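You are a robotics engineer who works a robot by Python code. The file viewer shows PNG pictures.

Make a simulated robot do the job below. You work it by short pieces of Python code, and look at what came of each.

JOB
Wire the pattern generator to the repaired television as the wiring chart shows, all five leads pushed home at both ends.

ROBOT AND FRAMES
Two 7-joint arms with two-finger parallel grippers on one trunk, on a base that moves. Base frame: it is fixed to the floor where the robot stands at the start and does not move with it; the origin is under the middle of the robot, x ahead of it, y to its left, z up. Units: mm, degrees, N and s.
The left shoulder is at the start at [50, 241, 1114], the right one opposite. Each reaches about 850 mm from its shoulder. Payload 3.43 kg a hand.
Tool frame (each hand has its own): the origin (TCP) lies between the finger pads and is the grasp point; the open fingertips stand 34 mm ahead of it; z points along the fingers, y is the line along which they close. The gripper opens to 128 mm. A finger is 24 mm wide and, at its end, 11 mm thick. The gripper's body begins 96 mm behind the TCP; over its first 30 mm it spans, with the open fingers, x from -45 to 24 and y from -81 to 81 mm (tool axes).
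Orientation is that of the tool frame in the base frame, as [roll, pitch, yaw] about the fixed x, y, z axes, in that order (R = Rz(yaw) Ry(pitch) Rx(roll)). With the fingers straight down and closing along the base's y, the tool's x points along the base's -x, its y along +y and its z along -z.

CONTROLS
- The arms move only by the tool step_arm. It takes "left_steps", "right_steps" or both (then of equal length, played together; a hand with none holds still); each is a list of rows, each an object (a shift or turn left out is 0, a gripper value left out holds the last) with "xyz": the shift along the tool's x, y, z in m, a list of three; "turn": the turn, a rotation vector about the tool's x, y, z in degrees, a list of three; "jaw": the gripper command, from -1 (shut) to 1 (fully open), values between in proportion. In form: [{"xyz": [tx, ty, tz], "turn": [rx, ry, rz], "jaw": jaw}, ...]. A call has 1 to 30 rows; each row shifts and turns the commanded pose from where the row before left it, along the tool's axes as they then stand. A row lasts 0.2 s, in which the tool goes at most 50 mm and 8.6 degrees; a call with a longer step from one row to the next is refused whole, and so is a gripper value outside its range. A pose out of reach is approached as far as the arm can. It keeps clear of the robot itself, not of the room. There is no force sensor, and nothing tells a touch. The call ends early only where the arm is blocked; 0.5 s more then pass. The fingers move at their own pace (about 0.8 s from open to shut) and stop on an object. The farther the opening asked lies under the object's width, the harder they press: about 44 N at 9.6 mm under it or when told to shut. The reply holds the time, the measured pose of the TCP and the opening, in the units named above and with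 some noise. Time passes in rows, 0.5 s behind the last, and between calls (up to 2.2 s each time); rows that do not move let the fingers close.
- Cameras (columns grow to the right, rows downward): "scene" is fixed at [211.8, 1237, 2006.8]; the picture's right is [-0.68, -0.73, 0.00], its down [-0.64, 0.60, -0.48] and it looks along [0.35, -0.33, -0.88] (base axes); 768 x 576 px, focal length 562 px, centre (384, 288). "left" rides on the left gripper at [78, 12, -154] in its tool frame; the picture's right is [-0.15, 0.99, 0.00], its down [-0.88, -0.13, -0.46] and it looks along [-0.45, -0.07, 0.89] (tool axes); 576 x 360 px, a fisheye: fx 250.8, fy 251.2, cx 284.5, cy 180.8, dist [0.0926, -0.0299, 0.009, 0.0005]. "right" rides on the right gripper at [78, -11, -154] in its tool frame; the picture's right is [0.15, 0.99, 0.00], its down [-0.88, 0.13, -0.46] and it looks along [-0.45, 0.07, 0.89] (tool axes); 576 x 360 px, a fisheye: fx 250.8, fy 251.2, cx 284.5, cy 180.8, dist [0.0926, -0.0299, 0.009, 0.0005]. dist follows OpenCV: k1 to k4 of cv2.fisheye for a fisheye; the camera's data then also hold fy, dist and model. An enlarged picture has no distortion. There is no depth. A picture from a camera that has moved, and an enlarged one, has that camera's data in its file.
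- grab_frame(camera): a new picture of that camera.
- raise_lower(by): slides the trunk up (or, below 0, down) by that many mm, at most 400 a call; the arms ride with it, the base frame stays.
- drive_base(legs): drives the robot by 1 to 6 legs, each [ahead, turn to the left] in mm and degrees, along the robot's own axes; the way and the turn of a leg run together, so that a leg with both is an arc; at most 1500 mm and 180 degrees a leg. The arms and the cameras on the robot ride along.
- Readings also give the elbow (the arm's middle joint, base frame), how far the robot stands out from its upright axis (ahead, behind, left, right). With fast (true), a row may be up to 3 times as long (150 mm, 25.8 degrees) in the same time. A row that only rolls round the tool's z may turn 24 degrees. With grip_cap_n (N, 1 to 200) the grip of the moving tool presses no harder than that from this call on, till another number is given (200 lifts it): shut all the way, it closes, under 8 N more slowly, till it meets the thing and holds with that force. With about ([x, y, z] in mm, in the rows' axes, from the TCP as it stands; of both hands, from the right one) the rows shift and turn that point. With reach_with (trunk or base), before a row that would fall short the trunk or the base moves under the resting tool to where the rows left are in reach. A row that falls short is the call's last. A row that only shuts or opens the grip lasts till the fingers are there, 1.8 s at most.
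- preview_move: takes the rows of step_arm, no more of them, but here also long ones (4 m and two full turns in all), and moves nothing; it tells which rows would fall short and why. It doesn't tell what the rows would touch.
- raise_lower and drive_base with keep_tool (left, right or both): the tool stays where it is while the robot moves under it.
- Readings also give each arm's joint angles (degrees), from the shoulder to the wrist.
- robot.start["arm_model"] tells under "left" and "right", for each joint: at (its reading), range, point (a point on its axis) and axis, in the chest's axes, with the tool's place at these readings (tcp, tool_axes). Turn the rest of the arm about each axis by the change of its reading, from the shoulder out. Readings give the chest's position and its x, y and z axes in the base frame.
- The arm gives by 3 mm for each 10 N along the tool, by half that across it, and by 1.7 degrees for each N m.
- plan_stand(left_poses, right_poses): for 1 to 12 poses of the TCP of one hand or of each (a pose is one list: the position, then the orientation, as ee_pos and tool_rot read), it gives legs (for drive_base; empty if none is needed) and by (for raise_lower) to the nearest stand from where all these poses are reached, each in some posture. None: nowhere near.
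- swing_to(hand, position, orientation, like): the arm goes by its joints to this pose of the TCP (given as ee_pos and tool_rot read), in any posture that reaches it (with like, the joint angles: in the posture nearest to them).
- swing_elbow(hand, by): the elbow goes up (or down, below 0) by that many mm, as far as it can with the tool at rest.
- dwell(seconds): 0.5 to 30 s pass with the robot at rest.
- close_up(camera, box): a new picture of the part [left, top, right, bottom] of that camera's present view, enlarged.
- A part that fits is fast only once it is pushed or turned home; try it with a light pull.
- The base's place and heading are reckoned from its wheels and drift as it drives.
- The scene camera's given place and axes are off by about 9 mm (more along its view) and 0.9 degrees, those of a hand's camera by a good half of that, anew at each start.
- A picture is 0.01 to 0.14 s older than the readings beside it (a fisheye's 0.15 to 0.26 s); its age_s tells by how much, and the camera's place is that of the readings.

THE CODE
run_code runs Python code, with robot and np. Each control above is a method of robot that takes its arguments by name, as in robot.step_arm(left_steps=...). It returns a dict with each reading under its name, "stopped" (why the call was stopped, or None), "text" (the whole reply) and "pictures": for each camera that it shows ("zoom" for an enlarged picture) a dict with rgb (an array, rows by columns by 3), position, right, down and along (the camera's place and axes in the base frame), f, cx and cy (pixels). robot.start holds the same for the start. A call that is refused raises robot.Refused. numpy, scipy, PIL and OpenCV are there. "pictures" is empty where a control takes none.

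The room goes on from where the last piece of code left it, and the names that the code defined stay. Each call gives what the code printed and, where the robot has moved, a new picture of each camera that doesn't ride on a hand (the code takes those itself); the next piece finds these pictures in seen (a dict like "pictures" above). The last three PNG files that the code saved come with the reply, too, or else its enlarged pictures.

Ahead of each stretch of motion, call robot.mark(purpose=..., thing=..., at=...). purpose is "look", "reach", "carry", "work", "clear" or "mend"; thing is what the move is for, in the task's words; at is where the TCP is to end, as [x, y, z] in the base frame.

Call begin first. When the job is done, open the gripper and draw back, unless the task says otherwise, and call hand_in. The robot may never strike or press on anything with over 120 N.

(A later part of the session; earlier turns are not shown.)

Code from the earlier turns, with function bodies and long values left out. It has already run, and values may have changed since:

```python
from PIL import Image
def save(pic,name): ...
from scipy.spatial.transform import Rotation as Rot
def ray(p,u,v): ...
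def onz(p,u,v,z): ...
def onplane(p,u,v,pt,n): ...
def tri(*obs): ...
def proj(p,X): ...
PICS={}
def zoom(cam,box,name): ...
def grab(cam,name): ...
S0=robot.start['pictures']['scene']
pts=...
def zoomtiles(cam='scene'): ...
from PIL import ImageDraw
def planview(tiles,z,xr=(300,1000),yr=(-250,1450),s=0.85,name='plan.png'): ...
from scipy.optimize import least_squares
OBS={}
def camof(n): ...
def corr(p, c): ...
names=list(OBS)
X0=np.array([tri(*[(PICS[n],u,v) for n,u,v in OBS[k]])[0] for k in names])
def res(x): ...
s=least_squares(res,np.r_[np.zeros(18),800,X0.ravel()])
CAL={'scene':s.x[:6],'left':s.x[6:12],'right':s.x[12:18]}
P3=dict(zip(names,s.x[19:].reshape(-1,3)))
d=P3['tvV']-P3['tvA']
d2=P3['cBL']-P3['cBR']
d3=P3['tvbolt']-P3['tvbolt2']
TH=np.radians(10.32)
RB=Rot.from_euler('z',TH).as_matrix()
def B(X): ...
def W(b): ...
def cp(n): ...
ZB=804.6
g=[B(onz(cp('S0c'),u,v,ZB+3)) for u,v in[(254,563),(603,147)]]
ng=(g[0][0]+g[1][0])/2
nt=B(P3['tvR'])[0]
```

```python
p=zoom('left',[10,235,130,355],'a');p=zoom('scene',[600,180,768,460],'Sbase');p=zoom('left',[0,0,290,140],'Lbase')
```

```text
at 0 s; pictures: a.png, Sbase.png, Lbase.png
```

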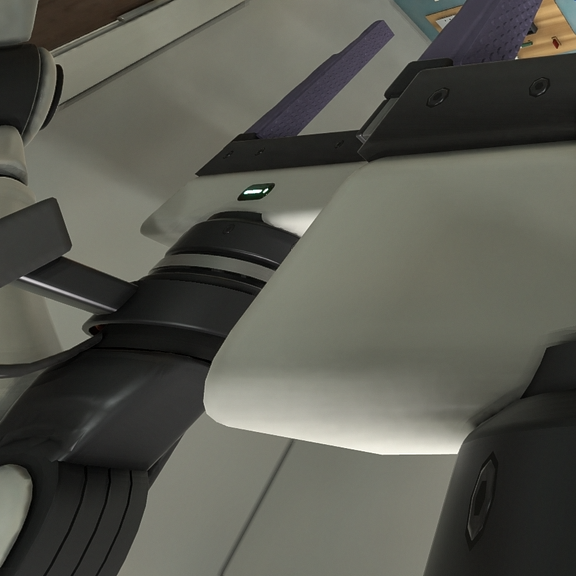

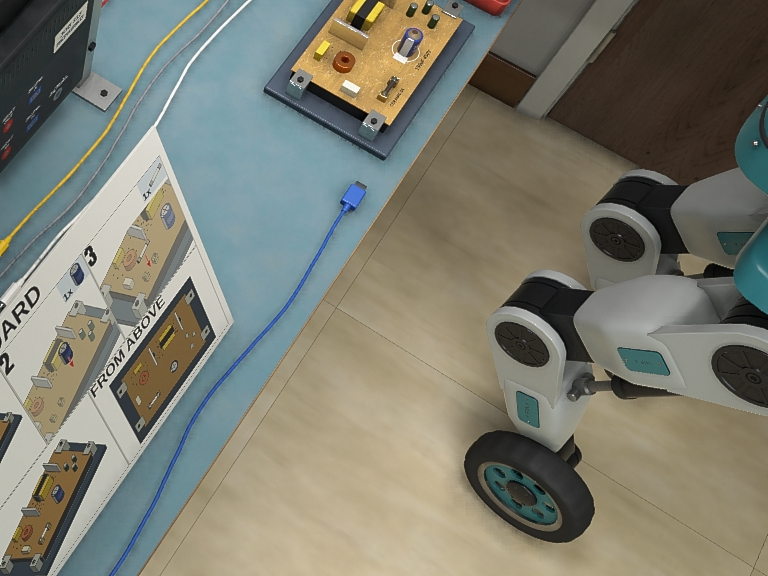

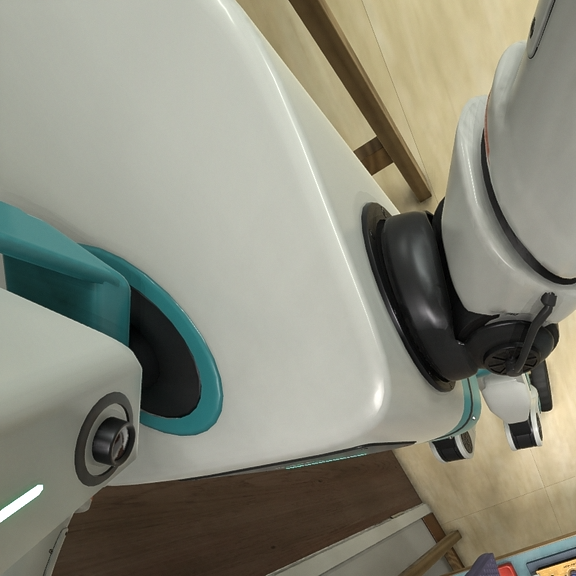

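```python
S=cp('Sbase')
print('wheel',onz(S,522,493,105))
for y in (170,200,230): print('knee',onplane(S,520,343,[0,y,0],[0,1,0]),'knee front',onplane(S,487,318,[0,y,0],[0,1,0]),'hip',onplane(S,745,372,[0,y,0],[0,1,0]))
Lb=cp('Lbase'); print(tri((Lb,525,449),(S,505,300)))
print('chest',[onplane(Lb,u,v,[0,y,0],[0,1,0]) for u,v,y in[(380,425,130),(470,425,130),(120,430,40)]])
AM=robot.start['arm_model']
def fk(hand,q,chest=None,Rc=None):
    m=AM[hand];R=np.eye(3);t=np.zeros(3);pts=[]
    for i in range(7):
        pt=np.array(m['point'][i]);ax=np.array(m['axis'][i]);ax=ax/np.linalg.norm(ax)
        pts.append(R@pt+t)
        Ri=Rot.from_rotvec(ax*np.radians(q[i]-m['at'][i])).as_matrix()
        t=t+R@(pt-Ri@pt);R=R@Ri
    tcp=R@np.array(m['tcp'])+t;Rt=R@np.array(m['tool_axes']).T
    pts=np.array(pts)
    if chest is not None:
        Rc=np.eye(3) if Rc is None else Rc
        tcp=Rc@tcp+chest;Rt=Rc@Rt;pts=pts@Rc.T+chest
    return tcp,Rt,pts
for h in('left','right'):
    t,R,p=fk(h,AM[h]['at']);print(h,t,np.linalg.norm(p[3]-p[1]),np.linalg.norm(p[5]-p[3]),np.linalg.norm(t-p[5]))
    t,R,p=fk(h,np.zeros(7));print(t,R,p)
import inspect
print([m for m in dir(robot) if not m.startswith('_')])
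```

```text
wheel [-43.3 211.  105. ]
knee [128.7 170.  381.1] knee front [186.9 170.  377.1] hip [-72.4 170.  646.7]
knee [130.9 200.  426.5] knee front [187.5 200.  422.5] hip [-64.4 200.  684.6]
knee [133.2 230.  471.8] knee front [188.2 230.  467.9] hip [-56.5 230.  722.5]
(array([187.9, 117.5, 367.7]), [2.2, 2.2])
chest [array([ 135. ,  130. , 1178.4]), array([129. , 130. , 947.1]), array([ 125.7,   40. , 1265.4])]
left [246.4 279.7 164.8] 310.6785637922256 300.61606743485953 236.00002118643974
[  50.1  241.2 -846. ] [[-1.  0.  0.]
 [ 0.  1.  0.]
 [-0.  0. -1.]] [[  50.   176.7    0. ]
 [  50.   241.1    0. ]
 [  50.   241.1  -93. ]
 [  70.1  241.1 -310. ]
 [  50.   241.1 -405.9]
 [  50.1  241.1 -610. ]
 [  50.1  241.1 -665. ]]
right [372.2  19.2  96.6] 310.71177962864556 300.62044175338445 236.00000000000003
[  50.  -241.2 -846. ] [[-1.  0.  0.]
 [ 0.  1. -0.]
 [-0. -0. -1.]] [[  50.  -176.8    0. ]
 [  50.  -241.2    0. ]
 [  50.  -241.2  -93. ]
 [  70.  -241.2 -310.1]
 [  50.  -241.2 -406. ]
 [  50.  -241.2 -610. ]
 [  50.  -241.2 -665. ]]
['Refused', 'start']
at 0 s; pictures: none, as the robot has not moved
```

```python
print('strut',[B(onplane(cp('R0prop'),u,v,W([0,672,0]),W([0,1,0]))) for u,v in[(157,386),(220,265)]])
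def Rhand(d,a,r=0,flip=False):
    # bench axes; d plug direction; a lean toward the cable; r roll: top of the tool goes to the LEFT of d for r>0
    d=np.array(d,float);d/=np.linalg.norm(d)
    left=np.cross([0,0,1.],d);left/=np.linalg.norm(left);up=np.cross(d,left)
    u=up*np.cos(np.radians(r))+left*np.sin(np.radians(r));a=np.radians(a)
    z=-u*np.cos(a)+d*np.sin(a);x=-d*np.cos(a)-u*np.sin(a)
    if flip:x=-x
    return np.stack([x,np.cross(z,x),z],1)
# analytic-ish IK by swivel angle
def axrot(ax,deg): return Rot.from_rotvec(np.array(ax,float)*np.radians(deg)).as_matrix()
def zero_model(h):
    m=AM[h];R=np.eye(3);axs=[]
    for i in range(7):
        ax=np.array(m['axis'][i]);ax=ax/np.linalg.norm(ax);axs.append(R@ax);R=R@axrot(ax,-m['at'][i])
    return np.round(axs)
AX={h:zero_model(h) for h in('left','right')};print(AX)
```

```text
strut [array([678.2, 672. , 806.3]), array([570.8, 672. , 805.8])]
{'left': array([[ 0., -1.,  0.],
       [ 1.,  0.,  0.],
       [-0.,  0.,  1.],
       [ 0., -1.,  0.],
       [-0.,  0.,  1.],
       [-0., -1.,  0.],
       [-0., -0.,  1.]]), 'right': array([[ 0., -1.,  0.],
       [-1.,  0.,  0.],
       [ 0., -0., -1.],
       [-0., -1.,  0.],
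       [ 0.,  0., -1.],
       [-0., -1., -0.],
       [ 0., -0., -1.]])}
at 0 s; pictures: none, as the robot has not moved
```

```python
print('gusset',[B(onplane(cp('R0prop'),u,v,W([0,672,0]),W([0,1,0]))) for u,v in[(157,386),(260,411),(370,439)]])
print('gusset',[B(onplane(cp('R0tv'),u,v,W([0,672,0]),W([0,1,0]))) for u,v in[(186,27),(385,80)]])
print('gussetL',[B(onz(cp('L0prop'),u,v,ZB+2)) for u,v in[(148,432)]])
print('chart', B(tri((cp('S0card'),58,26),(cp('R0card'),575,308))[0]))
RNG={h:np.array(AM[h]['range']) for h in AM}
LK=[np.array(v,float) for v in([0,0,0],[0,0,0],[0,0,0],[20,0,-310],[-20,0,-300],[0,0,0],[0,0,0])]
RT0=np.diag([-1.,1,-1])
def fk0(h,q):
    R=np.eye(3);p=np.array([50,241.15*(1 if h=='left' else -1),0.]);P=[]
    for i in range(7):
        p=p+R@LK[i];P.append(p);R=R@axrot(AX[h][i],q[i])
    return p+R@[0,0,-236],R@RT0,np.array(P)
for h in AM: print(fk0(h,AM[h]['at'])[0],AM[h]['tcp'])
def ik_all(h,p,R,step=5):
    # p,R in chest axes -> list of (swivel,q,elbow,wrist)
    sh=np.array([50,241.15*(1 if h=='left' else -1),0.]);w=p-236*R[:,2];v=w-sh;D=np.linalg.norm(v)
    l1=np.hypot(20,310);l2=np.hypot(20,300)
    if D>l1+l2 or D<100: return []
    q4=180-np.degrees(np.arccos((l1*l1+l2*l2-D*D)/(2*l1*l2)))-np.degrees(np.arctan2(20,310)+np.arctan2(20,300))*(-1)
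    best=None
    for c in (q4,q4-2*np.degrees(np.arctan2(20,310)+np.arctan2(20,300))):
        v0=LK[3]+axrot(AX[h][3],c)@LK[4]
        if abs(np.linalg.norm(v0)-D)<0.01: best=c;break
    q4=best;v0=LK[3]+axrot(AX[h][3],q4)@LK[4]
    R0=Rot.align_vectors([v/D],[v0/D])[0].as_matrix();out=[]
    s=1 if h=='left' else -1
    for sw in range(0,360,step):
        Rs=axrot(v/D,sw)@R0
        e=Rot.from_matrix(Rs).as_euler('YXZ',degrees=True)
        Rw=(Rs@axrot(AX[h][3],q4)).T@R@RT0
        f=Rot.from_matrix(Rw).as_euler('ZYZ',degrees=True)
        for e2 in (e,[e[0]+180,180-e[1],e[2]+180]):
            for f2 in (f,[f[0]+180,-f[1],f[2]+180]):
                q=np.array([-e2[0],s*e2[1],s*e2[2],q4,s*f2[0],-f2[1],s*f2[2]]);q=(q+180)%360-180
                if np.all(q>=RNG[h][:,0]) and np.all(q<=RNG[h][:,1]):
                    out.append((sw,q,sh+Rs@LK[3],w))
    return out
import warnings;warnings.filterwarnings('ignore')
for h in AM:
    t,R,_=fk0(h,[40,50,-30,70,20,-50,30]);o=ik_all(h,t,R);print(len(o),max(np.abs(fk0(h,x[1])[0]-t).max()+100*np.abs(fk0(h,x[1])[1]-R).max() for x in o))
```

```text
gusset [array([678.2, 672. , 806.3]), array([657.8, 672. , 874. ]), array([641. , 672. , 932.6])]
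gusset [array([677.2, 672. , 804.2]), array([642. , 672. , 933.7])]
gussetL [array([681.1, 671.5, 806.6])]
chart [ 912.5  869.4 1182. ]
[246.4 279.7 164.8] [246.4, 279.7, 164.8]
[372.2  19.2  96.6] [372.2, 19.2, 96.6]
98 6.448175327022909e-13
98 7.016609515630989e-13
at 0 s; pictures: none, as the robot has not moved
```

```python
def boxd(P,lo,hi):
    lo=np.array(lo,float);hi=np.array(hi,float);q=np.maximum(lo-P,P-hi)
    return np.linalg.norm(np.maximum(q,0),axis=1)+np.minimum(q.max(1),0)
ENV={'tvbox':([800.6,455,865],[835,768,1072]),'panel':([830,392,825],[862,832,1118]),'postL':([815,788,805],[850,816,990]),'postR':([815,406,805],[850,434,990]),
'gen':([760,897,805],[915,1156,917]),'wall':([917,-600,0],[1000,2000,2500]),'pcb':([478,38,805],[615,303,880])}
CARD=dict(n0=497.7,n1=648.7,z0=805,z1=1066,l0=586.5,l1=1009)
def envd(P):
    P=np.atleast_2d(P);out={k:boxd(P,*v) for k,v in ENV.items()}
    c=CARD;e=np.array([c['n1']-c['n0'],0,c['z1']-c['z0']]);Lc=np.linalg.norm(e);e/=Lc;m=np.array([e[2],0,-e[0]])
    Q=P-[c['n0'],0,c['z0']];Q=np.stack([Q@e,Q[:,1],Q@m],1)
    out['card']=boxd(Q,[0,c['l0'],0],[Lc,c['l1'],4])
    for nm,l in(('gus1',673.5),('gus2',922.5)):
        back=((P[:,0]-678)+0.29*(P[:,2]-806))/1.041
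        q=np.stack([back,-Q[:,2],np.abs(P[:,1]-l)-2],1)
        out[nm]=np.linalg.norm(np.maximum(q,0),axis=1)+np.minimum(q.max(1),0)
    return out
def surf(lo,hi,st=6):
    g=[np.linspace(a,b,max(2,int((b-a)/st)+1)) for a,b in zip(lo,hi)]
    G=np.stack(np.meshgrid(*g,indexing='ij'),-1).reshape(-1,3)
    return G[np.any(np.isclose(G,lo)|np.isclose(G,hi),1)]
def cyl(r,z0,z1):
    a=np.linspace(0,2*np.pi,36,endpoint=False)
    return np.array([[r*np.cos(t),r*np.sin(t),z] for z in np.linspace(z0,z1,int(abs(z1-z0)/6)+2) for t in a])
CAMT={'left':(np.array([78,12,-154.]),np.array([[-.146,.989,0],[-.881,-.129,-.456],[-.451,-.067,.890]]).T),'right':(np.array([78,-11,-154.]),np.array([[.146,.989,0],[-.881,.129,-.456],[-.451,.067,.890]]).T)}
def gmodel(h,op=14):
    f=[]
    for z in np.linspace(-96,34,23):
        t=11+(34-z)/130*16
        for s in(1,-1):
            for x in(-12,12):
                f+=[[x,s*op/2,z],[x,s*(op/2+t),z]]
    c,Rc=CAMT[h]
    cam=surf([-24,-22,-25],[24,22,3])@Rc.T+c
    return dict(finger=np.array(f),body=surf([-45,-85,-145],[24,85,-96]),neck=cyl(42,-145,-236),cam=np.vstack([cam,surf([30,-15,-200],[90,15,-170])]))
def clear(h,p,R,op=14,detail=False):
    res=[]
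    for k,G in gmodel(h,op).items():
        P=G@R.T+p
        for e,d in envd(P).items(): res.append((round(float(d.min()),1),k,e))
    res.sort();return res[:3]
def armclear(q_e,w):
    P=np.array([w+(q_e-w)*t for t in np.linspace(0,1,30)])
    return min(d.min() for d in envd(P).values())-48
def tcp_for(g,R,e=4): return np.array(g,float)-(34-e)*R[:,2]
def evalpose(h,p,R,stand):
    n0,l0,hd,zc=stand;Rc=axrot([0,0,1],hd);c=np.array([n0,l0,zc])
    o=ik_all(h,Rc.T@(p-c),Rc.T@R,10)
    sh=c+Rc@[50,241*(1 if h=='left' else -1),0];D=np.linalg.norm(p-236*R[:,2]-sh)
    if not o: return f'D={D:.0f} none'
    sc=[(armclear(Rc@x[2]+c,Rc@x[3]+c),np.min(np.minimum(x[1]-RNG[h][:,0],RNG[h][:,1]-x[1])),x) for x in o]
    b=max(sc,key=lambda s:min(s[0],40)+min(s[1],20))
    return f'D={D:.0f} n={len(o)} arm={b[0]:.0f} marg={b[1]:.0f} q={np.round(b[2][1])} elb={np.round(Rc@b[2][2]+c)}'
N=[1,0,0];LP=[0,1,0];LM=[0,-1,0]
poses=[('left','pickL',[705,450,811],Rhand(LP,15)),('left','pickBlue',[458,1028,810],Rhand(LP,-8)),('left','pickBlueF',[458,1028,810],Rhand(LP,0,0,True)),
('left','genV',[742,1122,858],Rhand(N,15)),('left','genL',[742,1074,858],Rhand(N,15,10)),('left','genR',[725,1026,858],Rhand(N,15,28)),('left','genA',[725,930,858],Rhand(N,15,45)),
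('left','genD',[722,978,858],Rhand(N,-8)),('left','genDF',[722,978,858],Rhand(N,0,0,True)),
('right','pickW',[714,53,811],Rhand(LM,18)),('right','pickWF',[714,53,811],Rhand(LM,18,0,True)),('right','pickYF',[757,17,811],Rhand(LM,18,0,True)),('right','pull',[690,-130,1050],Rhand(LM,18,0,True)),
('right','pickBlue',[466,365,810],Rhand(LM,17)),
('right','tvVF',[765,710,897],Rhand(N,19,0,True)),('right','tvVF20',[765,710,897],Rhand(N,19,-20,True)),('right','tvV',[765,710,897],Rhand(N,15,-70)),('right','tvL',[765,660,897],Rhand(N,15,-45)),('right','tvR',[765,610,897],Rhand(N,15,-20)),('right','tvD',[765,560,897],Rhand(N,15)),('right','tvA',[765,510,897],Rhand(N,17))]
for st in[(220,520,0,1200)]:
    for h,nm,g,R in poses:
        p=tcp_for(g,R);print(h,nm,evalpose(h,p,R,st));print('      ',clear(h,p,R))
```

```text
left pickL D=592 n=8 arm=38 marg=0 q=[  79.  -23. -105.   36.   85.  -89.  151.] elb=[ 542.  623. 1142.]
       [(10.6, 'body', 'tvbox'), (25.0, 'body', 'postR'), (40.0, 'body', 'panel')]
left pickBlue D=379 n=68 arm=130 marg=26 q=[ 101.  112. -121.  111.   87.  -72.   89.] elb=[ 174. 1055. 1170.]
       [(22.8, 'finger', 'card'), (30.3, 'body', 'card'), (93.3, 'finger', 'gus2')]
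left pickBlueF D=349 n=71 arm=123 marg=22 q=[ 105.  113. -125.  118.   75.  -75.  -81.] elb=[ 171. 1053. 1161.]
       [(22.8, 'finger', 'card'), (26.4, 'body', 'card'), (64.2, 'body', 'gus2')]
left genV D=548 n=65 arm=43 marg=20 q=[ 38.  44.   9.  60.  35. -95. -26.] elb=[ 420.  979. 1037.]
       [(5.4, 'finger', 'gen'), (48.9, 'body', 'card'), (73.7, 'body', 'gen')]
left genL D=546 n=64 arm=45 marg=20 q=[ 36.  48.   1.  61.  53. -95. -19.] elb=[ 408.  993. 1046.]
       [(5.4, 'finger', 'gen'), (35.3, 'body', 'card'), (60.9, 'body', 'gen')]
left genR D=558 n=52 arm=72 marg=23 q=[ 34.  56.  -9.  56.  81. -92. -17.] elb=[ 387. 1015. 1064.]
       [(22.4, 'finger', 'gen'), (23.7, 'body', 'card'), (31.6, 'body', 'gen')]
left genA D=546 n=37 arm=40 marg=28 q=[ 28.  55. -14.  61. 102. -87. -11.] elb=[ 372. 1013. 1050.]
       [(14.0, 'cam', 'card'), (19.2, 'body', 'card'), (22.4, 'finger', 'gen')]
left genD D=541 n=37 arm=40 marg=25 q=[  98.   52. -122.   63.  108.  -78.    7.] elb=[ 475.  994. 1219.]
       [(-1.9, 'cam', 'card'), (17.6, 'finger', 'gen'), (55.9, 'neck', 'card')]
left genDF D=507 n=44 arm=43 marg=19 q=[ 103.   -4.  125.   75. -114.  -62.  119.] elb=[ 575.  754. 1259.]
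       [(26.0, 'finger', 'gen'), (28.0, 'neck', 'card'), (37.0, 'body', 'card')]
right pickW D=486 n=53 arm=155 marg=31 q=[  90.   55. -116.   82.   77.  -73.  122.] elb=[ 461.   34. 1192.]
       [(45.6, 'body', 'pcb'), (70.5, 'finger', 'pcb'), (89.8, 'cam', 'pcb')]
right pickWF D=486 n=53 arm=155 marg=31 q=[  90.   55. -116.   82.   77.  -73.  -58.] elb=[ 461.   34. 1192.]
       [(39.5, 'body', 'pcb'), (70.5, 'finger', 'pcb'), (110.4, 'neck', 'pcb')]
right pickYF D=537 n=54 arm=76 marg=21 q=[  48.    1.   37.   65.  -42.  -94. -127.] elb=[ 511.  261. 1004.]
       [(67.9, 'body', 'pcb'), (75.0, 'body', 'wall'), (113.2, 'finger', 'pcb')]
right pull D=542 n=56 arm=179 marg=22 q=[90.  9. 68. 63. 95. 93. 19.] elb=[ 573.  212. 1206.]
       [(142.0, 'body', 'wall'), (185.0, 'neck', 'wall'), (187.8, 'cam', 'wall')]
right pickBlue D=289 n=18 arm=165 marg=13 q=[ 102.   11. -132.  131.   81.  -68. -153.] elb=[ 573.  232. 1250.]
       [(49.4, 'finger', 'pcb'), (84.7, 'body', 'pcb'), (115.3, 'cam', 'card')]
right tvVF D=596 none
       [(10.6, 'neck', 'card'), (17.5, 'cam', 'tvbox'), (19.6, 'body', 'card')]
right tvVF20 D=539 n=26 arm=26 marg=14 q=[ 87.  -9. -99.  64.  76. -58. -98.] elb=[ 572.  346. 1179.]
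       [(4.2, 'cam', 'tvbox'), (6.7, 'neck', 'card'), (13.3, 'body', 'card')]
right tvV D=514 n=31 arm=56 marg=25 q=[  83.    9. -122.   73. -116.  -16.  -70.] elb=[ 575.  249. 1151.]
       [(23.0, 'finger', 'tvbox'), (24.7, 'body', 'tvbox'), (25.8, 'cam', 'card')]
right tvL D=486 n=33 arm=57 marg=27 q=[  95.   11. -120.   82.  103.  -15.   71.] elb=[ 578.  239. 1216.]
       [(19.3, 'cam', 'card'), (23.0, 'finger', 'tvbox'), (24.7, 'body', 'tvbox')]
right tvR D=494 n=31 arm=60 marg=24 q=[ 105.    3. -123.   80.  103.  -39.   76.] elb=[ 573.  281. 1269.]
       [(15.3, 'cam', 'card'), (23.0, 'finger', 'tvbox'), (24.7, 'body', 'tvbox')]
right tvD D=513 n=28 arm=55 marg=21 q=[ 104.   -2. -119.   74.   97.  -62.   74.] elb=[ 573.  309. 1263.]
       [(11.6, 'cam', 'card'), (23.0, 'finger', 'tvbox'), (24.7, 'body', 'tvbox')]
right tvA D=479 n=31 arm=73 marg=24 q=[ 108.    5. -123.   84.   95.  -57.   77.] elb=[ 569.  268. 1285.]
       [(23.0, 'finger', 'tvbox'), (29.4, 'body', 'tvbox'), (39.3, 'body', 'card')]
at 0 s; pictures: none, as the robot has not moved
```

```python
def show(r):
    print(r['text'] if r.get('stopped') else {k:r[k] for k in r if k not in('text','pictures','stopped')})
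robot.mark(purpose='reach',thing='the leads on the bench',at=list(W([591,530,1297])))
r=robot.raise_lower(by=85);show(r)
R1,R3,s=61.3,80,398.4
r=robot.drive_base(legs=[[R1*np.radians(90.32),90.32],[s,0],[R3*np.radians(80),-80]]);show(r)
LAST=r
print(B([*r['robot x, y, heading'][:2],0]))
```

```text
{'t': 1.6, 'left_ee_pos': [246.8, 281.0, 1363.7], 'left_tool_rot': [-180.0, 0.0, -180.0], 'left_opening': 128.1, 'left_joint angles': [10.7, 144.2, 33.6, 93.4, -24.6, 115.1, -147.8], 'left_elbow': [19.4, 413.9, 1455.9], 'right_ee_pos': [372.3, 18.5, 1295.6], 'right_tool_rot': [-180.0, -0.1, 179.9], 'right_opening': 128.1, 'right_joint angles': [128.2, 2.7, -77.7, 67.0, 122.9, -115.0, 76.1], 'right_elbow': [294.3, -236.4, 1395.5], 'trunk travel left (down, up)': [-370.0, 31.0], 'robot x, y, heading': [0.4, 2.0, 0.0], 'stands out': [417.0, 280.0, 487.0, 303.0], 'chest position': [-0.6, 0.2, 1198.7], 'chest axes': [[1.0, 0.0, -0.0002], [0.0, 1.0, -0.0001], [0.0002, 0.0001, 1.0]]}
{'t': 11.6, 'left_ee_pos': [336.3, 849.0, 1364.1], 'left_tool_rot': [-180.0, 0.0, -171.3], 'left_opening': 128.1, 'left_joint angles': [10.7, 144.2, 33.7, 93.3, -24.5, 115.1, -147.7], 'left_elbow': [93.0, 946.1, 1453.1], 'right_ee_pos': [501.5, 611.7, 1296.0], 'right_tool_rot': [179.9, 0.0, -171.3], 'right_opening': 128.1, 'right_joint angles': [128.2, 2.6, -77.6, 66.7, 122.8, -115.1, 76.0], 'right_elbow': [457.7, 348.9, 1395.0], 'trunk travel left (down, up)': [-370.0, 31.0], 'robot x, y, heading': [135.7, 536.6, 8.7], 'stands out': [417.0, 280.0, 487.0, 302.0], 'chest position': [136.0, 536.3, 1198.9], 'chest axes': [[0.9887, 0.1502, -0.0002], [-0.1502, 0.9887, 0.0001], [0.0002, -0.0001, 1.0]]}
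[229.6 503.6   0. ]
at 12 s; pictures: scene
```

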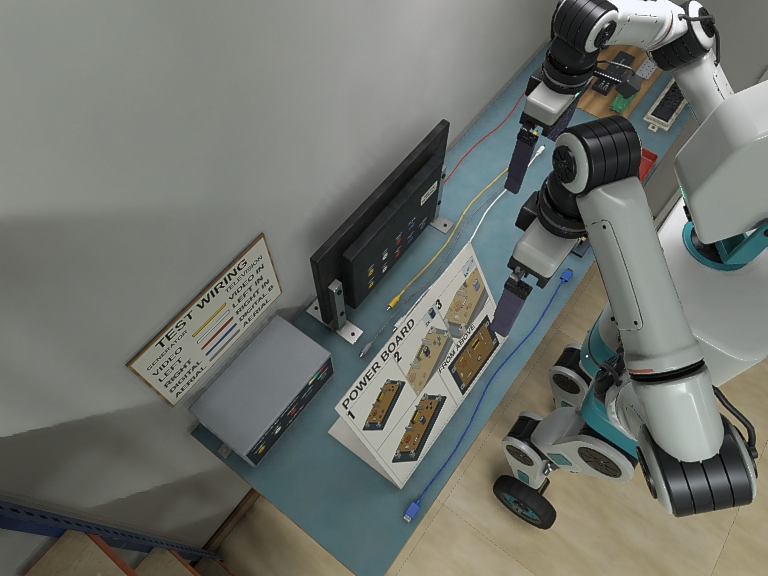

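```python
p=zoom('scene',[480,0,680,200],'S1rg');p=zoom('scene',[470,110,680,350],'S1lg')
a=grab('left','L1');b=grab('right','R1')
Image.fromarray(np.vstack([a['rgb'],b['rgb']])).resize((1152,1440),Image.LANCZOS).save('both.png')
```

```text
at 12 s; pictures: L1.png, R1.png, both.png
```

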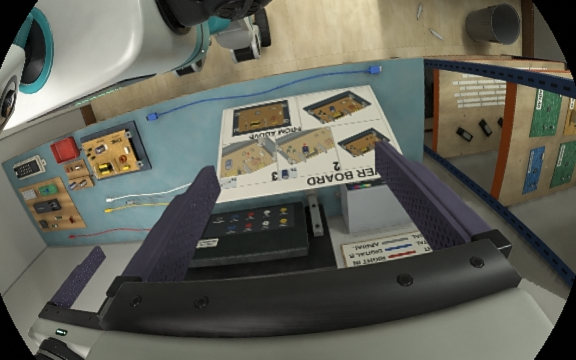

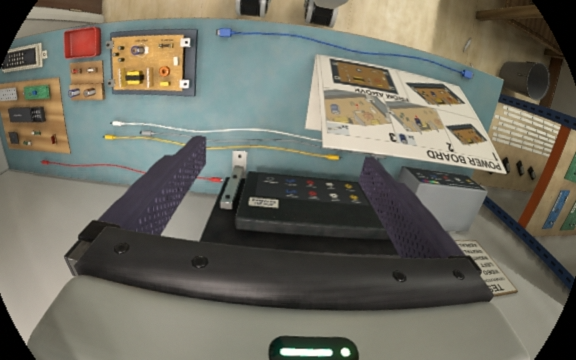

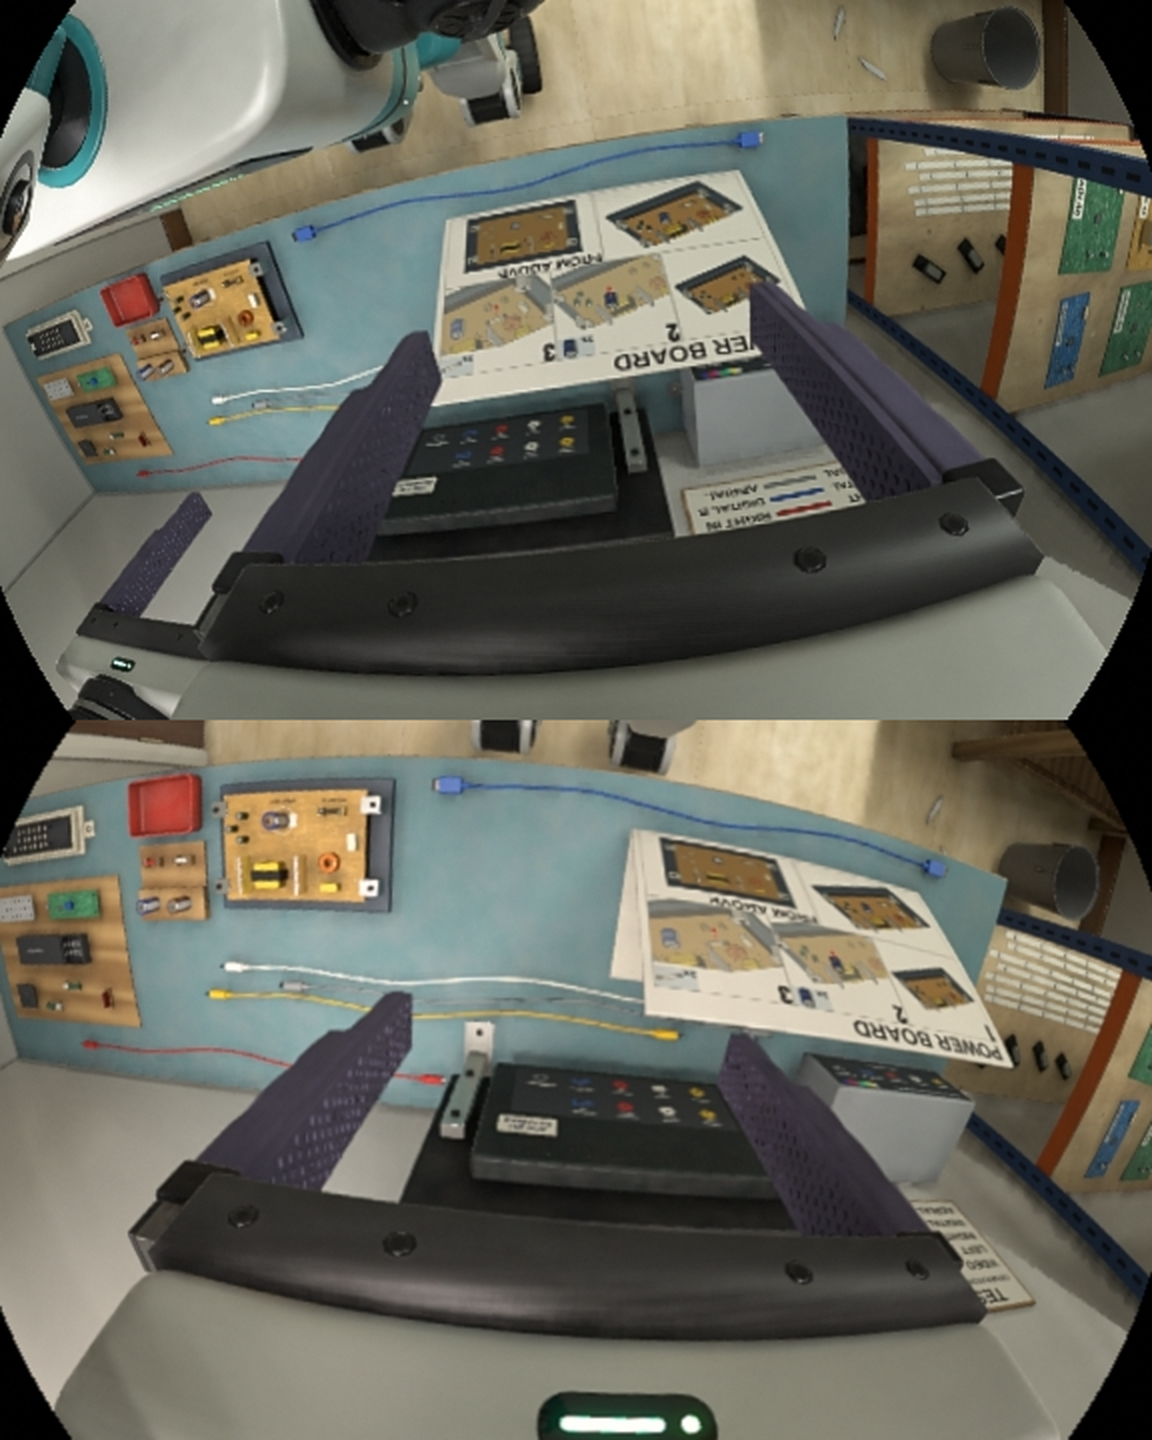

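View /workdir/runs/start0/S1rg.png

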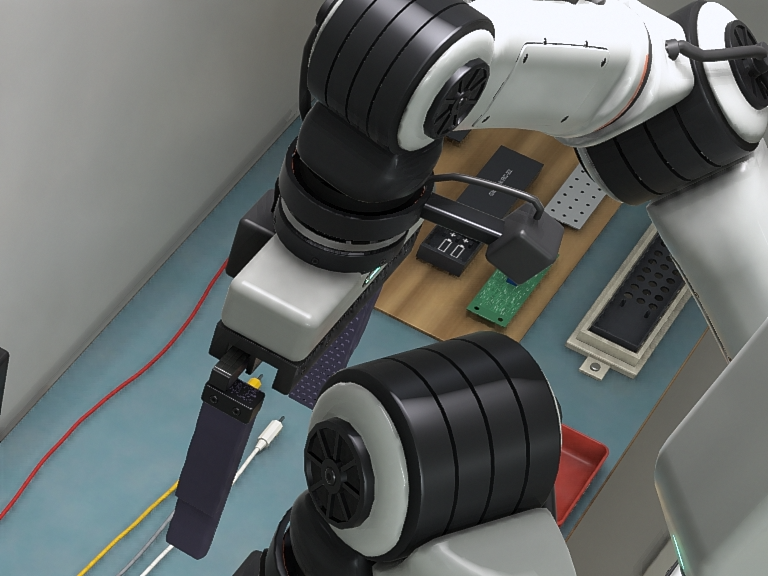

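View /workdir/runs/start0/S1lg.png

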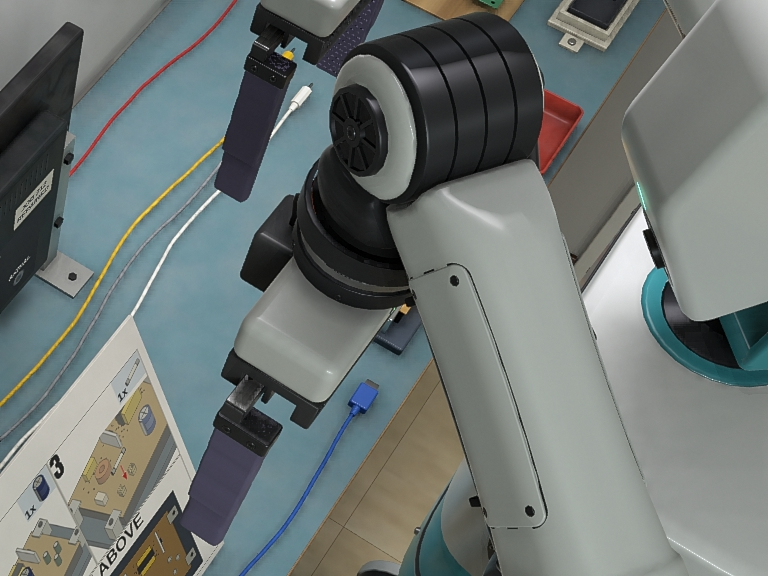

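```python
def Rof(rpy): return Rot.from_euler('xyz',rpy,degrees=True).as_matrix()
def camintool(p,r,h):
    R=Rof(r[h+'_tool_rot']);t=np.array(r[h+'_ee_pos'])
    return R.T@(np.array(p['position'])-t), R.T@np.stack([p['right'],p['down'],p['along']],1)
np.set_printoptions(precision=4)
for h,n0,n1 in(('left','L0a','L1'),('right','R0a','R1')):
    print(camintool(PICS[n0],robot.start,h));print(camintool(PICS[n1],LAST,h))
rr=robot.grab_frame(camera='right');print(rr['text'])
np.set_printoptions(precision=1)
FULL={'left':PICS['L1'],'right':PICS['R1'],'scene':S0}
def zoomat(cam,X,half,name,full=None):
    # X in odometry frame, half in px of the full picture
    f=corr(full or FULL[cam],CAL[cam]);u,v=proj(f,X);h,w=f['rgb'].shape[:2]
    box=[max(0,u-half),max(0,v-half),min(w,u+half),min(h,v+half)]
    p=robot.close_up(camera=cam,box=[int(round(b)) for b in box])['pictures']['zoom'];PICS[name]=p;return p
p=zoomat('right',W([800,610,920]),48,'R1tv');save(p,'a.png');print(p['f'])
p=zoomat('right',W([760,1026,860]),40,'R1gen');save(p,'b.png');print(p['f'])
p=zoomat('left',W([800,610,920]),48,'L1tv');save(p,'c.png');print(p['f'])
```

```text
(array([  77.2,    9.8, -153.2]), array([[-0.1458, -0.8807, -0.4507],
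       [ 0.9893, -0.1294, -0.0673],
       [ 0.001 , -0.4557,  0.8902]]))
(array([  75.3313,   12.1343, -152.3   ]), array([[-0.1481, -0.8799, -0.4515],
       [ 0.989 , -0.1314, -0.0683],
       [ 0.0007, -0.4566,  0.8897]]))
(array([  76.9446,  -13.8338, -153.8659]), array([[ 0.1469, -0.8795, -0.4527],
       [ 0.9891,  0.1307,  0.0671],
       [ 0.0002, -0.4577,  0.8891]]))
(array([  79.0443,  -12.5245, -152.6221]), array([[ 0.148 , -0.8802, -0.4509],
       [ 0.9891,  0.1332,  0.0646],
       [ 0.0032, -0.4556,  0.8902]]))
taken
1458.5
1238.0
1429.1
at 12 s; pictures: a.png, b.png, c.png
```

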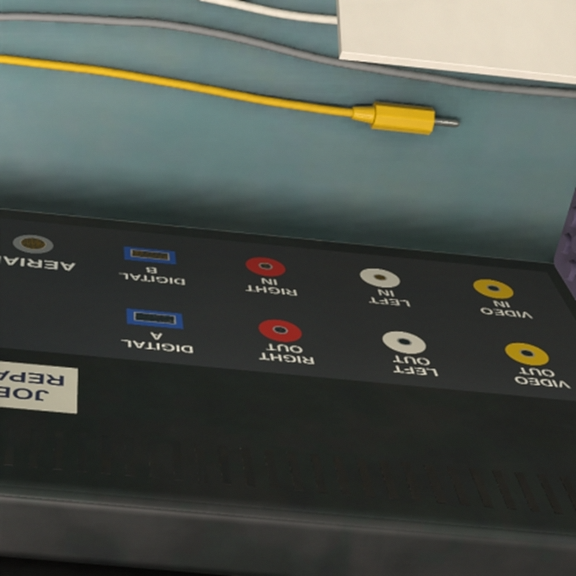

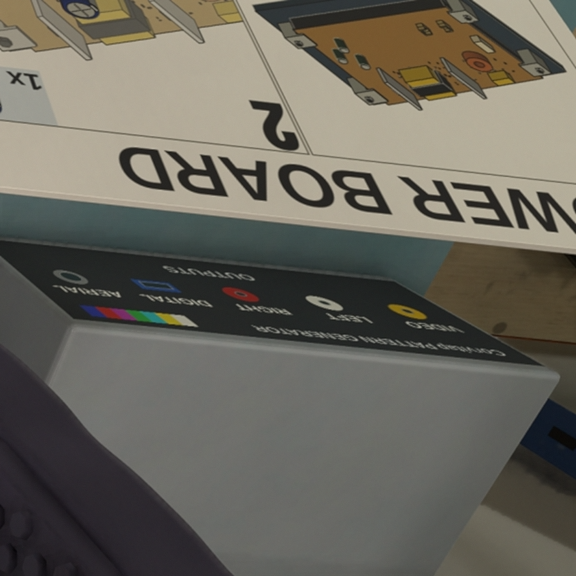

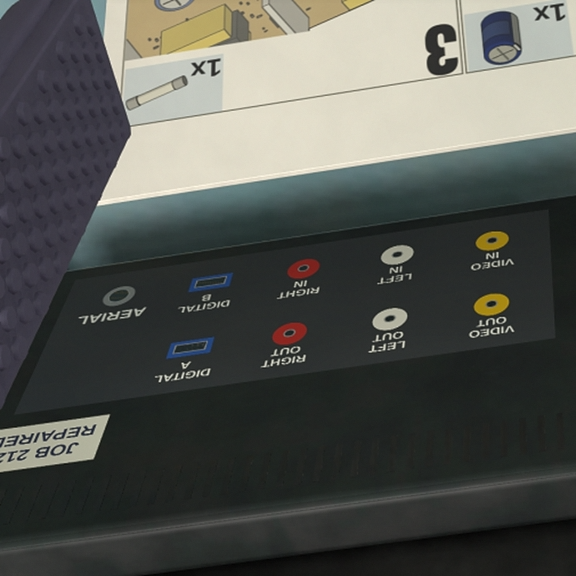

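```python
np.set_printoptions(precision=4)
for i in range(5):
    rr=robot.grab_frame(camera='right');p=rr['pictures']['right'];print(list(rr.keys()) if i==0 else '',p['position'],p['along'],p['age_s'])
for i in range(4):
    r=robot.dwell(seconds=0.5);p=robot.grab_frame(camera='right')['pictures']['right']
    print(r['t'],r['right_ee_pos'],r['right_tool_rot'],r['right_joint angles'],r['chest position'],p['position'],p['along'])
np.set_printoptions(precision=1)
print(robot.preview_move(right_steps=[{'xyz':[0,0,-0.01]}]))
```

```text
['stopped', 'text', 'taken', 'pictures'] [ 425.3  587.1 1448.6] [ 0.4357  0.1336 -0.8901] 0.195
 [ 425.3  587.1 1448.6] [ 0.4357  0.1336 -0.8901] 0.195
 [ 425.3  587.1 1448.6] [ 0.4357  0.1336 -0.8901] 0.195
 [ 425.3  587.1 1448.6] [ 0.4357  0.1336 -0.8901] 0.195
 [ 425.3  587.1 1448.6] [ 0.4357  0.1336 -0.8901] 0.195
12.1 [501.3, 611.7, 1296.1] [179.9, 0.0, -171.3] [128.2, 2.6, -77.6, 66.7, 122.8, -115.1, 76.0] [135.9, 536.4, 1198.9] [ 425.1  587.1 1448.7] [ 0.4358  0.1336 -0.8901]
12.6 [501.3, 611.7, 1296.1] [179.9, 0.0, -171.3] [128.2, 2.6, -77.6, 66.7, 122.8, -115.1, 76.0] [135.8, 536.4, 1198.9] [ 425.1  587.1 1448.7] [ 0.4358  0.1336 -0.8901]
13.1 [501.3, 611.7, 1296.1] [179.9, 0.0, -171.3] [128.2, 2.6, -77.6, 66.7, 122.8, -115.1, 76.0] [135.8, 536.4, 1198.9] [ 425.1  587.1 1448.7] [ 0.4358  0.1336 -0.8901]
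13.6 [501.3, 611.7, 1296.1] [179.9, 0.0, -171.3] [128.2, 2.6, -77.6, 66.7, 122.8, -115.1, 76.0] [135.8, 536.4, 1198.9] [ 425.1  587.  1448.7] [ 0.4358  0.1337 -0.8901]
{'stopped': None, 'text': 'every row is in reach', 'every row is in reach': '', 'pictures': {}}
at 14 s; pictures: scene
```

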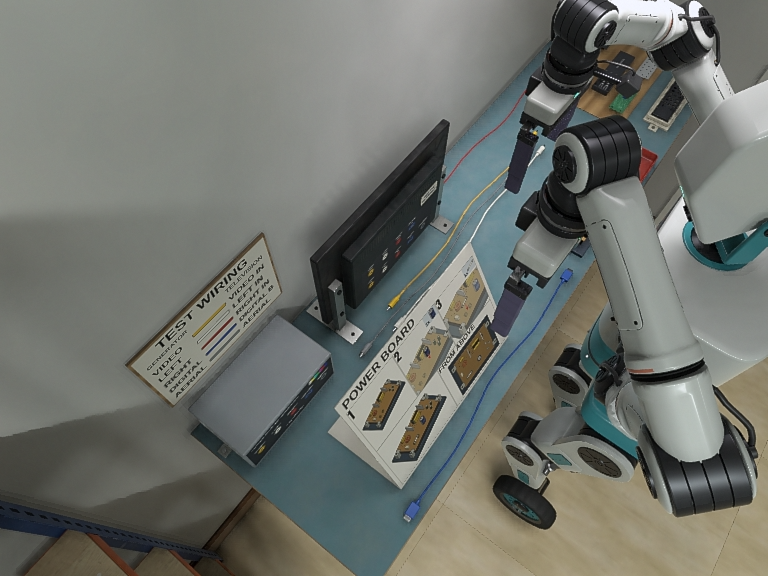

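```python
LAST=r
p=zoomat('right',W([730,80,810]),45,'R1ends');save(p,'a.png')
p=zoomat('right',W([560,300,830]),60,'R1pcb');save(p,'b.png')
p=zoomat('right',W([740,480,810]),55,'R1mid');save(p,'c.png')
```

```text
at 14 s; pictures: a.png, b.png, c.png
```

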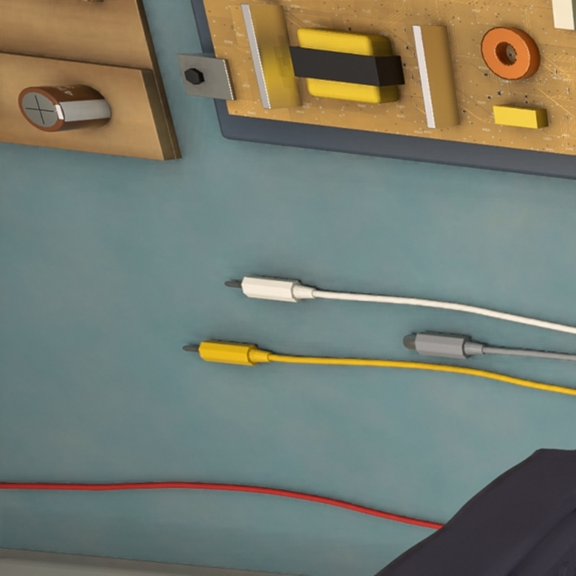

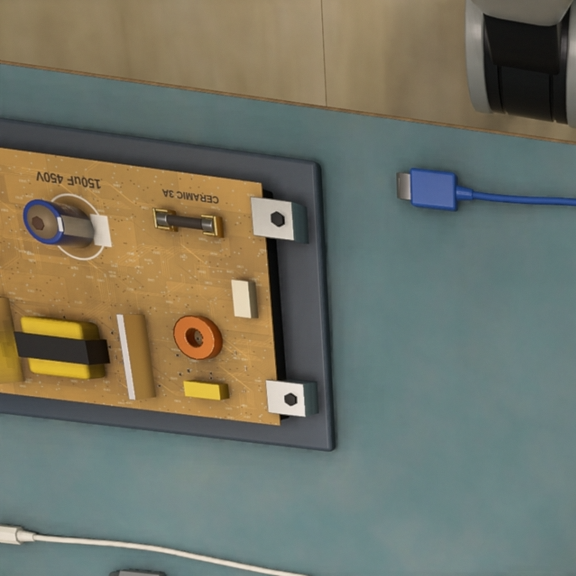

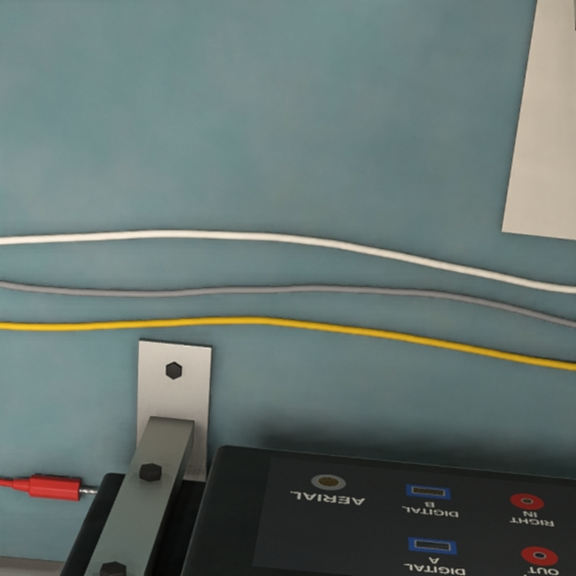

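```python
p=zoomat('left',W([640,130,820]),52,'L1ends');save(p,'a.png')
p=zoomat('left',W([520,1000,810]),50,'L1blue');save(p,'b.png')
p=zoomat('right',W([560,1010,900]),58,'R1blue');save(p,'c.png')
```

```text
at 14 s; pictures: a.png, b.png, c.png
```

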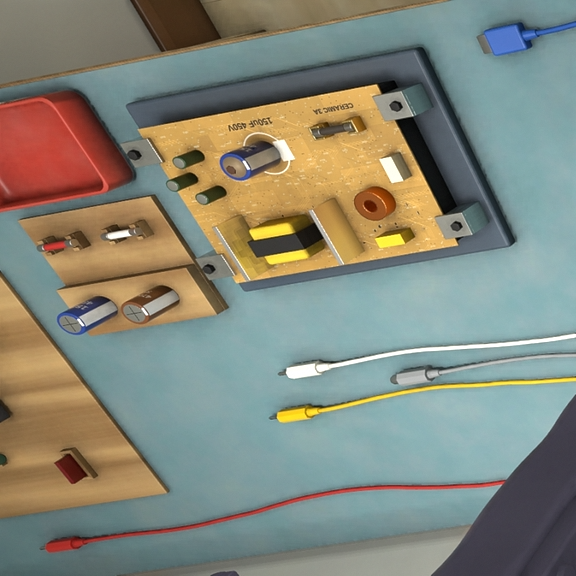

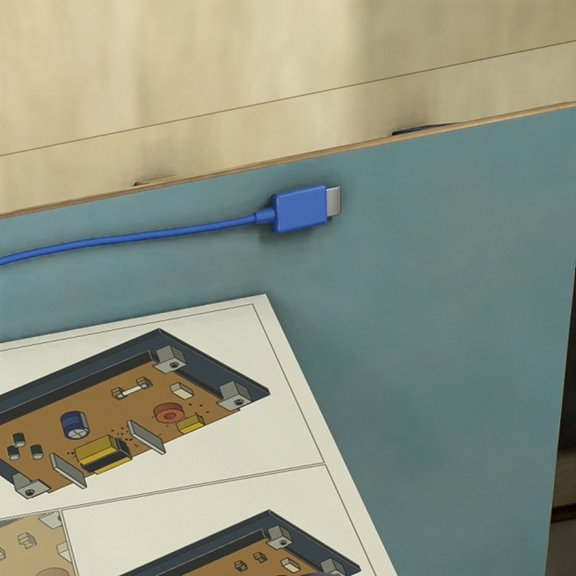

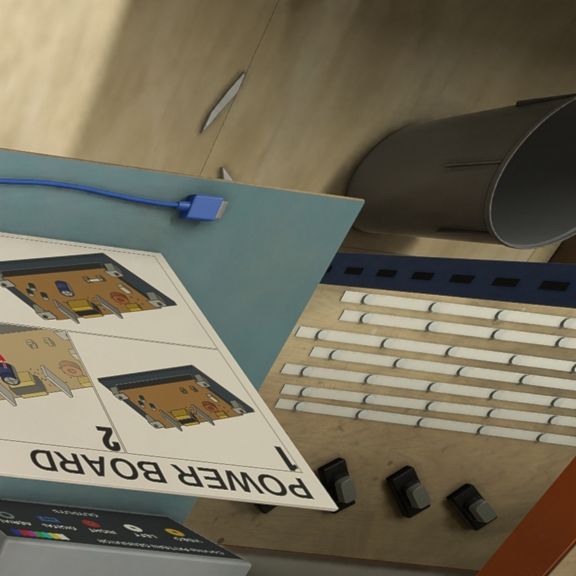

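```python
def add(n,**kw):
    for k,(u,v) in kw.items(): OBS.setdefault(k,[]).append((n,u,v))
add('R1tv',tvA=(33,244),tvD=(150,256),tvR=(265,267),tvL=(380,278),tvV=(493,289),tvDo=(155,319),tvRo=(280,330),tvLo=(404,342),tvVo=(527,353),yel2=(403,118),cTR=(340,59))
add('R1gen',gA=(71,277),gD=(156,286),gR=(240,295),gL=(324,303),gV=(407,312))
add('S0c',gV=(280,486),gL=(352,400),gR=(422,318),gD=(490,238),gA=(555,159))
add('L1tv',tvA=(119,296),tvD=(211,282),tvR=(303,268),tvL=(397,254),tvV=(492,240),tvDo=(190,348),tvRo=(290,333),tvLo=(390,319),tvVo=(491,304))
add('R1ends',bolt4=(194,76),wht=(271,289),yel=(226,353),gry=(441,345))
add('R1pcb',bolt1=(277,219),bolt2=(291,400),blu=(434,189))
add('R1mid',tvbolt2=(174,370),tvA=(328,483),tvD=(429,492),tvR=(526,502),red2=(55,488),cPR=(503,232))
add('L0a',red2=(409,429));add('S0red',red=(518,94))
add('L1ends',bolt1=(396,106),bolt2=(457,227),bolt3=(134,155),bolt4=(209,269),wht=(302,371),yel=(292,414),gry=(413,376),red=(61,545),blu=(505,40))
add('L1blue',blu2=(300,209),cBL=(266,294));add('R1blue',blu2=(205,208),cBL=(161,253),cTL=(337,511));add('S0card',cTL=(208,386))
OBS['blu2']=[o for o in OBS['blu2'] if o[0][:2] not in('S0','L0','R0')]+[('S0blue',369,259)]
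import re
def shot(n): return re.match(r'[A-Z]\d+',n).group(0)
STAND={'L0':0,'R0':0}
CURST=1
def stand_of(n): return STAND.get(shot(n),1)
def toB(p,T):
    # T=(yaw deg, tx, ty): bench = Rz(-yaw) @ odo + t
    R=axrot([0,0,1],-T[0]);q=dict(p);q['position']=R@np.array(p['position'])+[T[1],T[2],0]
    for k in('right','down','along'):q[k]=R@np.array(p[k])
    return q
ODO={0:np.array([10.32,0,0.]),1:np.array([10.32,0,0.])}
SH={}
def cp(n,p=None):
    p=PICS[n] if p is None else p;c=camof(n)
    if c=='scene': return toB(corr(p,CAL[c]),ODO[0])
    return toB(corr(p,CAL[c]+SH.get(shot(n),np.zeros(6))),ODO[stand_of(n)])
LM_={k:B(v) for k,v in P3.items()}
TVL=dict(V=0,L=1,R=2,D=3,A=4)
PLUGH={'yel':6.5,'wht':6.5,'yel2':6.5,'wht2':6.5,'red':6.5,'red2':6.5,'gry':7,'gry2':7,'blu':6,'blu2':6}
def BA(verbose=True):
    global ZB
    names=[k for k in OBS if len(OBS[k])>1];shots=sorted({shot(o[0]) for k in names for o in OBS[k] if o[0][0]!='S'});sts=sorted(ODO)
    for k in names:
        if k not in LM_: LM_[k]=tri(*[(cp(n),u,v) for n,u,v in OBS[k]])[0]
    bypic={}
    for i,k in enumerate(names):
        for o in OBS[k]: bypic.setdefault(o[0],[]).append((i,o[1],o[2],o[3] if len(o)>3 else 1.0))
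    bypic={n:np.array(v) for n,v in bypic.items()}
    x0=np.r_[CAL['scene'],CAL['left'],CAL['right'],ZB,np.concatenate([ODO[s] for s in sts]),np.concatenate([SH.get(s,np.zeros(6)) for s in shots]),np.concatenate([LM_[k] for k in names])]
    def unpack(x):
        CAL['scene'],CAL['left'],CAL['right']=x[:6].copy(),x[6:12].copy(),x[12:18].copy();i=19
        for s in sts: ODO[s]=x[i:i+3].copy();i+=3
        for s in shots: SH[s]=x[i:i+6].copy();i+=6
        return x[i:].reshape(-1,3)
    ix={k:i for i,k in enumerate(names)}
    def res(x,split=False):
        X=unpack(x);r=[];d={}
        for n,a in bypic.items():
            e=(np.atleast_2d(proj(cp(n),X[a[:,0].astype(int)]))-a[:,1:3])/a[:,3:4];r.append(e.ravel());d[n]=e
        if split:return d
        r.append([(X[ix[k],2]-x[18]-hh)/0.7 for k,hh in PLUGH.items() if k in ix])
        z0=X[ix['tvV'],2]
        for k,i in TVL.items():
            r.append((X[ix['tv'+k]]-[800.6,710.3-50*i,z0])/0.05)
            if k!='A': r.append((X[ix['tv'+k+'o']]-[800.6,710.3-50*i,z0+55])/0.05)
            if k!='V':
                r.append((X[ix['g'+k]]-X[ix['gV']]-(X[ix['gA']]-X[ix['gV']])*i/4)/0.05)
        r.append([(X[ix['gA'],2]-X[ix['gV'],2])/0.05])
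        r+=[x[:6]/[5,5,8,.55,.55,.55],x[6:12]/[3,3,4,.35,.35,.35],x[12:18]/[3,3,4,.35,.35,.35]]
        r+=[SH[s]/[.7,.7,.7,.08,.08,.08] for s in shots]
        return np.concatenate(r)
    s=least_squares(res,x0,loss='soft_l1',f_scale=1.5,x_scale='jac',max_nfev=30);X=unpack(s.x);ZB=s.x[18]
    for k,v in zip(names,X):LM_[k]=v.copy()
    if verbose:
        with np.printoptions(precision=2):
            print('CAL',CAL,'ODO',ODO,'ZB',ZB);print('SH',SH)
            print({n:round(float(np.abs(e).max()),1) for n,e in res(s.x,True).items()})
import time;t0=time.time();BA();print(time.time()-t0)
for k in LM_:print(k,LM_[k],end='; ')
```

```text
CAL {'scene': array([-1.21,  8.71,  7.15, -0.26,  0.47, -0.5 ]), 'left': array([-4.69, -1.73, -0.71,  0.07, -0.24,  0.19]), 'right': array([ 1.33,  6.29, -0.94,  0.07,  0.41,  0.71])} ODO {0: array([10.37, -2.21,  1.23]), 1: array([10.12, -5.73,  0.95])} ZB 805.6956423565513
SH {'L0': array([ 0.02,  0.18, -0.04, -0.04, -0.02,  0.05]), 'L1': array([-0.2 , -0.27,  0.02,  0.05,  0.01, -0.04]), 'R0': array([-0.05, -0.18,  0.11,  0.06, -0.02, -0.08]), 'R1': array([ 0.12,  0.41, -0.14, -0.06,  0.04,  0.13])}
{'L0a': 0.9, 'R0a': 0.7, 'S0a': 0.8, 'R1ends': 1.2, 'L1ends': 1.5, 'R1pcb': 1.1, 'S0card': 2.1, 'L0card': 1.4, 'R0card': 1.8, 'R1tv': 2.3, 'L0prop': 11.8, 'R0prop': 1.4, 'L1blue': 1.0, 'R1blue': 0.8, 'R1mid': 1.1, 'S0b': 1.2, 'R0tv': 1.6, 'L1tv': 0.7, 'S0ends': 0.5, 'S0blue': 0.2, 'R1gen': 0.5, 'S0c': 0.8, 'S0red': 0.4}
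26.283053636550903
yel [756.8  16.  812.1]; wht [713.6  52.2 812.3]; gry [737.4 148.2 812.3]; blu [466.3 365.4 811.8]; bolt1 [494.7 280.8 844. ]; bolt2 [595.3 280.6 843.9]; bolt3 [494.5  60.1 843.4]; bolt4 [594.8  59.8 843. ]; cTR [ 648.9  588.6 1066.8]; cBR [497.7 589.3 805.6]; cBL [ 497.4 1009.4  807.9]; cPR [689.8 589.6 804. ]; tvV [800.6 710.3 898. ]; tvL [800.6 660.3 898. ]; tvR [800.6 610.3 898. ]; tvD [800.6 560.3 898. ]; tvA [800.6 510.3 898. ]; tvVo [800.6 710.3 953. ]; tvLo [800.6 660.3 953. ]; tvRo [800.6 610.3 953. ]; tvDo [800.6 560.3 953. ]; yel2 [758.5 679.3 812.2]; gry2 [738.2 810.7 812.8]; wht2 [716.2 713.8 812.3]; tvbolt [785.9 800.  809. ]; tvbolt2 [784.8 420.4 810.6]; blu2 [ 456.2 1027.9  811.6]; gA [760.8 929.5 857.9]; gD [760.9 977.6 857.9]; gR [ 761.1 1025.7  857.9]; gL [ 761.2 1073.7  857.9]; gV [ 761.3 1121.8  857.9]; red2 [864.  355.5 812.4]; red [ 863.5 -306.   812.2]; cTL [ 648.2 1008.7 1069.1];
at 14 s; pictures: none, as the robot has not moved
```

```python
def B(X): T=ODO[CURST];return axrot([0,0,1],-T[0])@np.array(X,float)+[T[1],T[2],0]
def W(b): T=ODO[CURST];return axrot([0,0,1],T[0])@(np.array(b,float)-[T[1],T[2],0])
def BR(R): return axrot([0,0,1],-ODO[CURST][0])@R
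def WR(R): return axrot([0,0,1],ODO[CURST][0])@R
def pose(h,r=None):
    r=r or LAST;return B(r[h+'_ee_pos']),BR(Rof(r[h+'_tool_rot']))
for h,n in(('left','L1'),('right','R1')):
    p,R=pose(h);c=cp(n);print(h,p,R.T@(c['position']-p))
def wire(d,c,p,R,lo,hi,col,Rl=np.eye(3),pl=np.zeros(3)):
    import itertools
    C=np.array(list(itertools.product(*zip(lo,hi))),float);q=proj(c,(C@Rl.T+pl)@R.T+p)
    for i in range(8):
        for j in range(i):
            if bin(i^j).count('1')==1:d.line([*q[i],*q[j]],fill=col)
z=robot.close_up(camera='scene',box=[500,10,660,200])['pictures']['zoom'];PICS['S1z']=z;c=cp('S1z')
im=Image.fromarray(z['rgb']);d=ImageDraw.Draw(im);p,R=pose('right')
wire(d,c,p,R,[-22,-81,-140],[24,81,-96],(255,0,0))
wire(d,c,p,R,[-50,-30,-150],[-22,30,-110],(0,255,0))
wire(d,c,p,R,[-12,64,-70],[12,75,34],(255,255,0))
wire(d,c,p,R,[-14,-14,-22],[14,14,0],(0,255,255),CAMT['right'][1],np.array([76,-11,-156.]))
for zz in(-150,-180,-236):
    q=proj(c,np.array([[38*np.cos(t),38*np.sin(t),zz] for t in np.linspace(0,2*np.pi,40)])@R.T+p);d.line([tuple(x) for x in q],fill=(255,0,255))
im.resize((1536,1152),Image.LANCZOS).save('a.png')
```

```text
left [ 474.5  777.6 1364.1] [  78.     7.5 -152. ]
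right [ 595.3  515.  1296.1] [  73.7  -10.3 -156.5]
at 14 s; pictures: a.png
```

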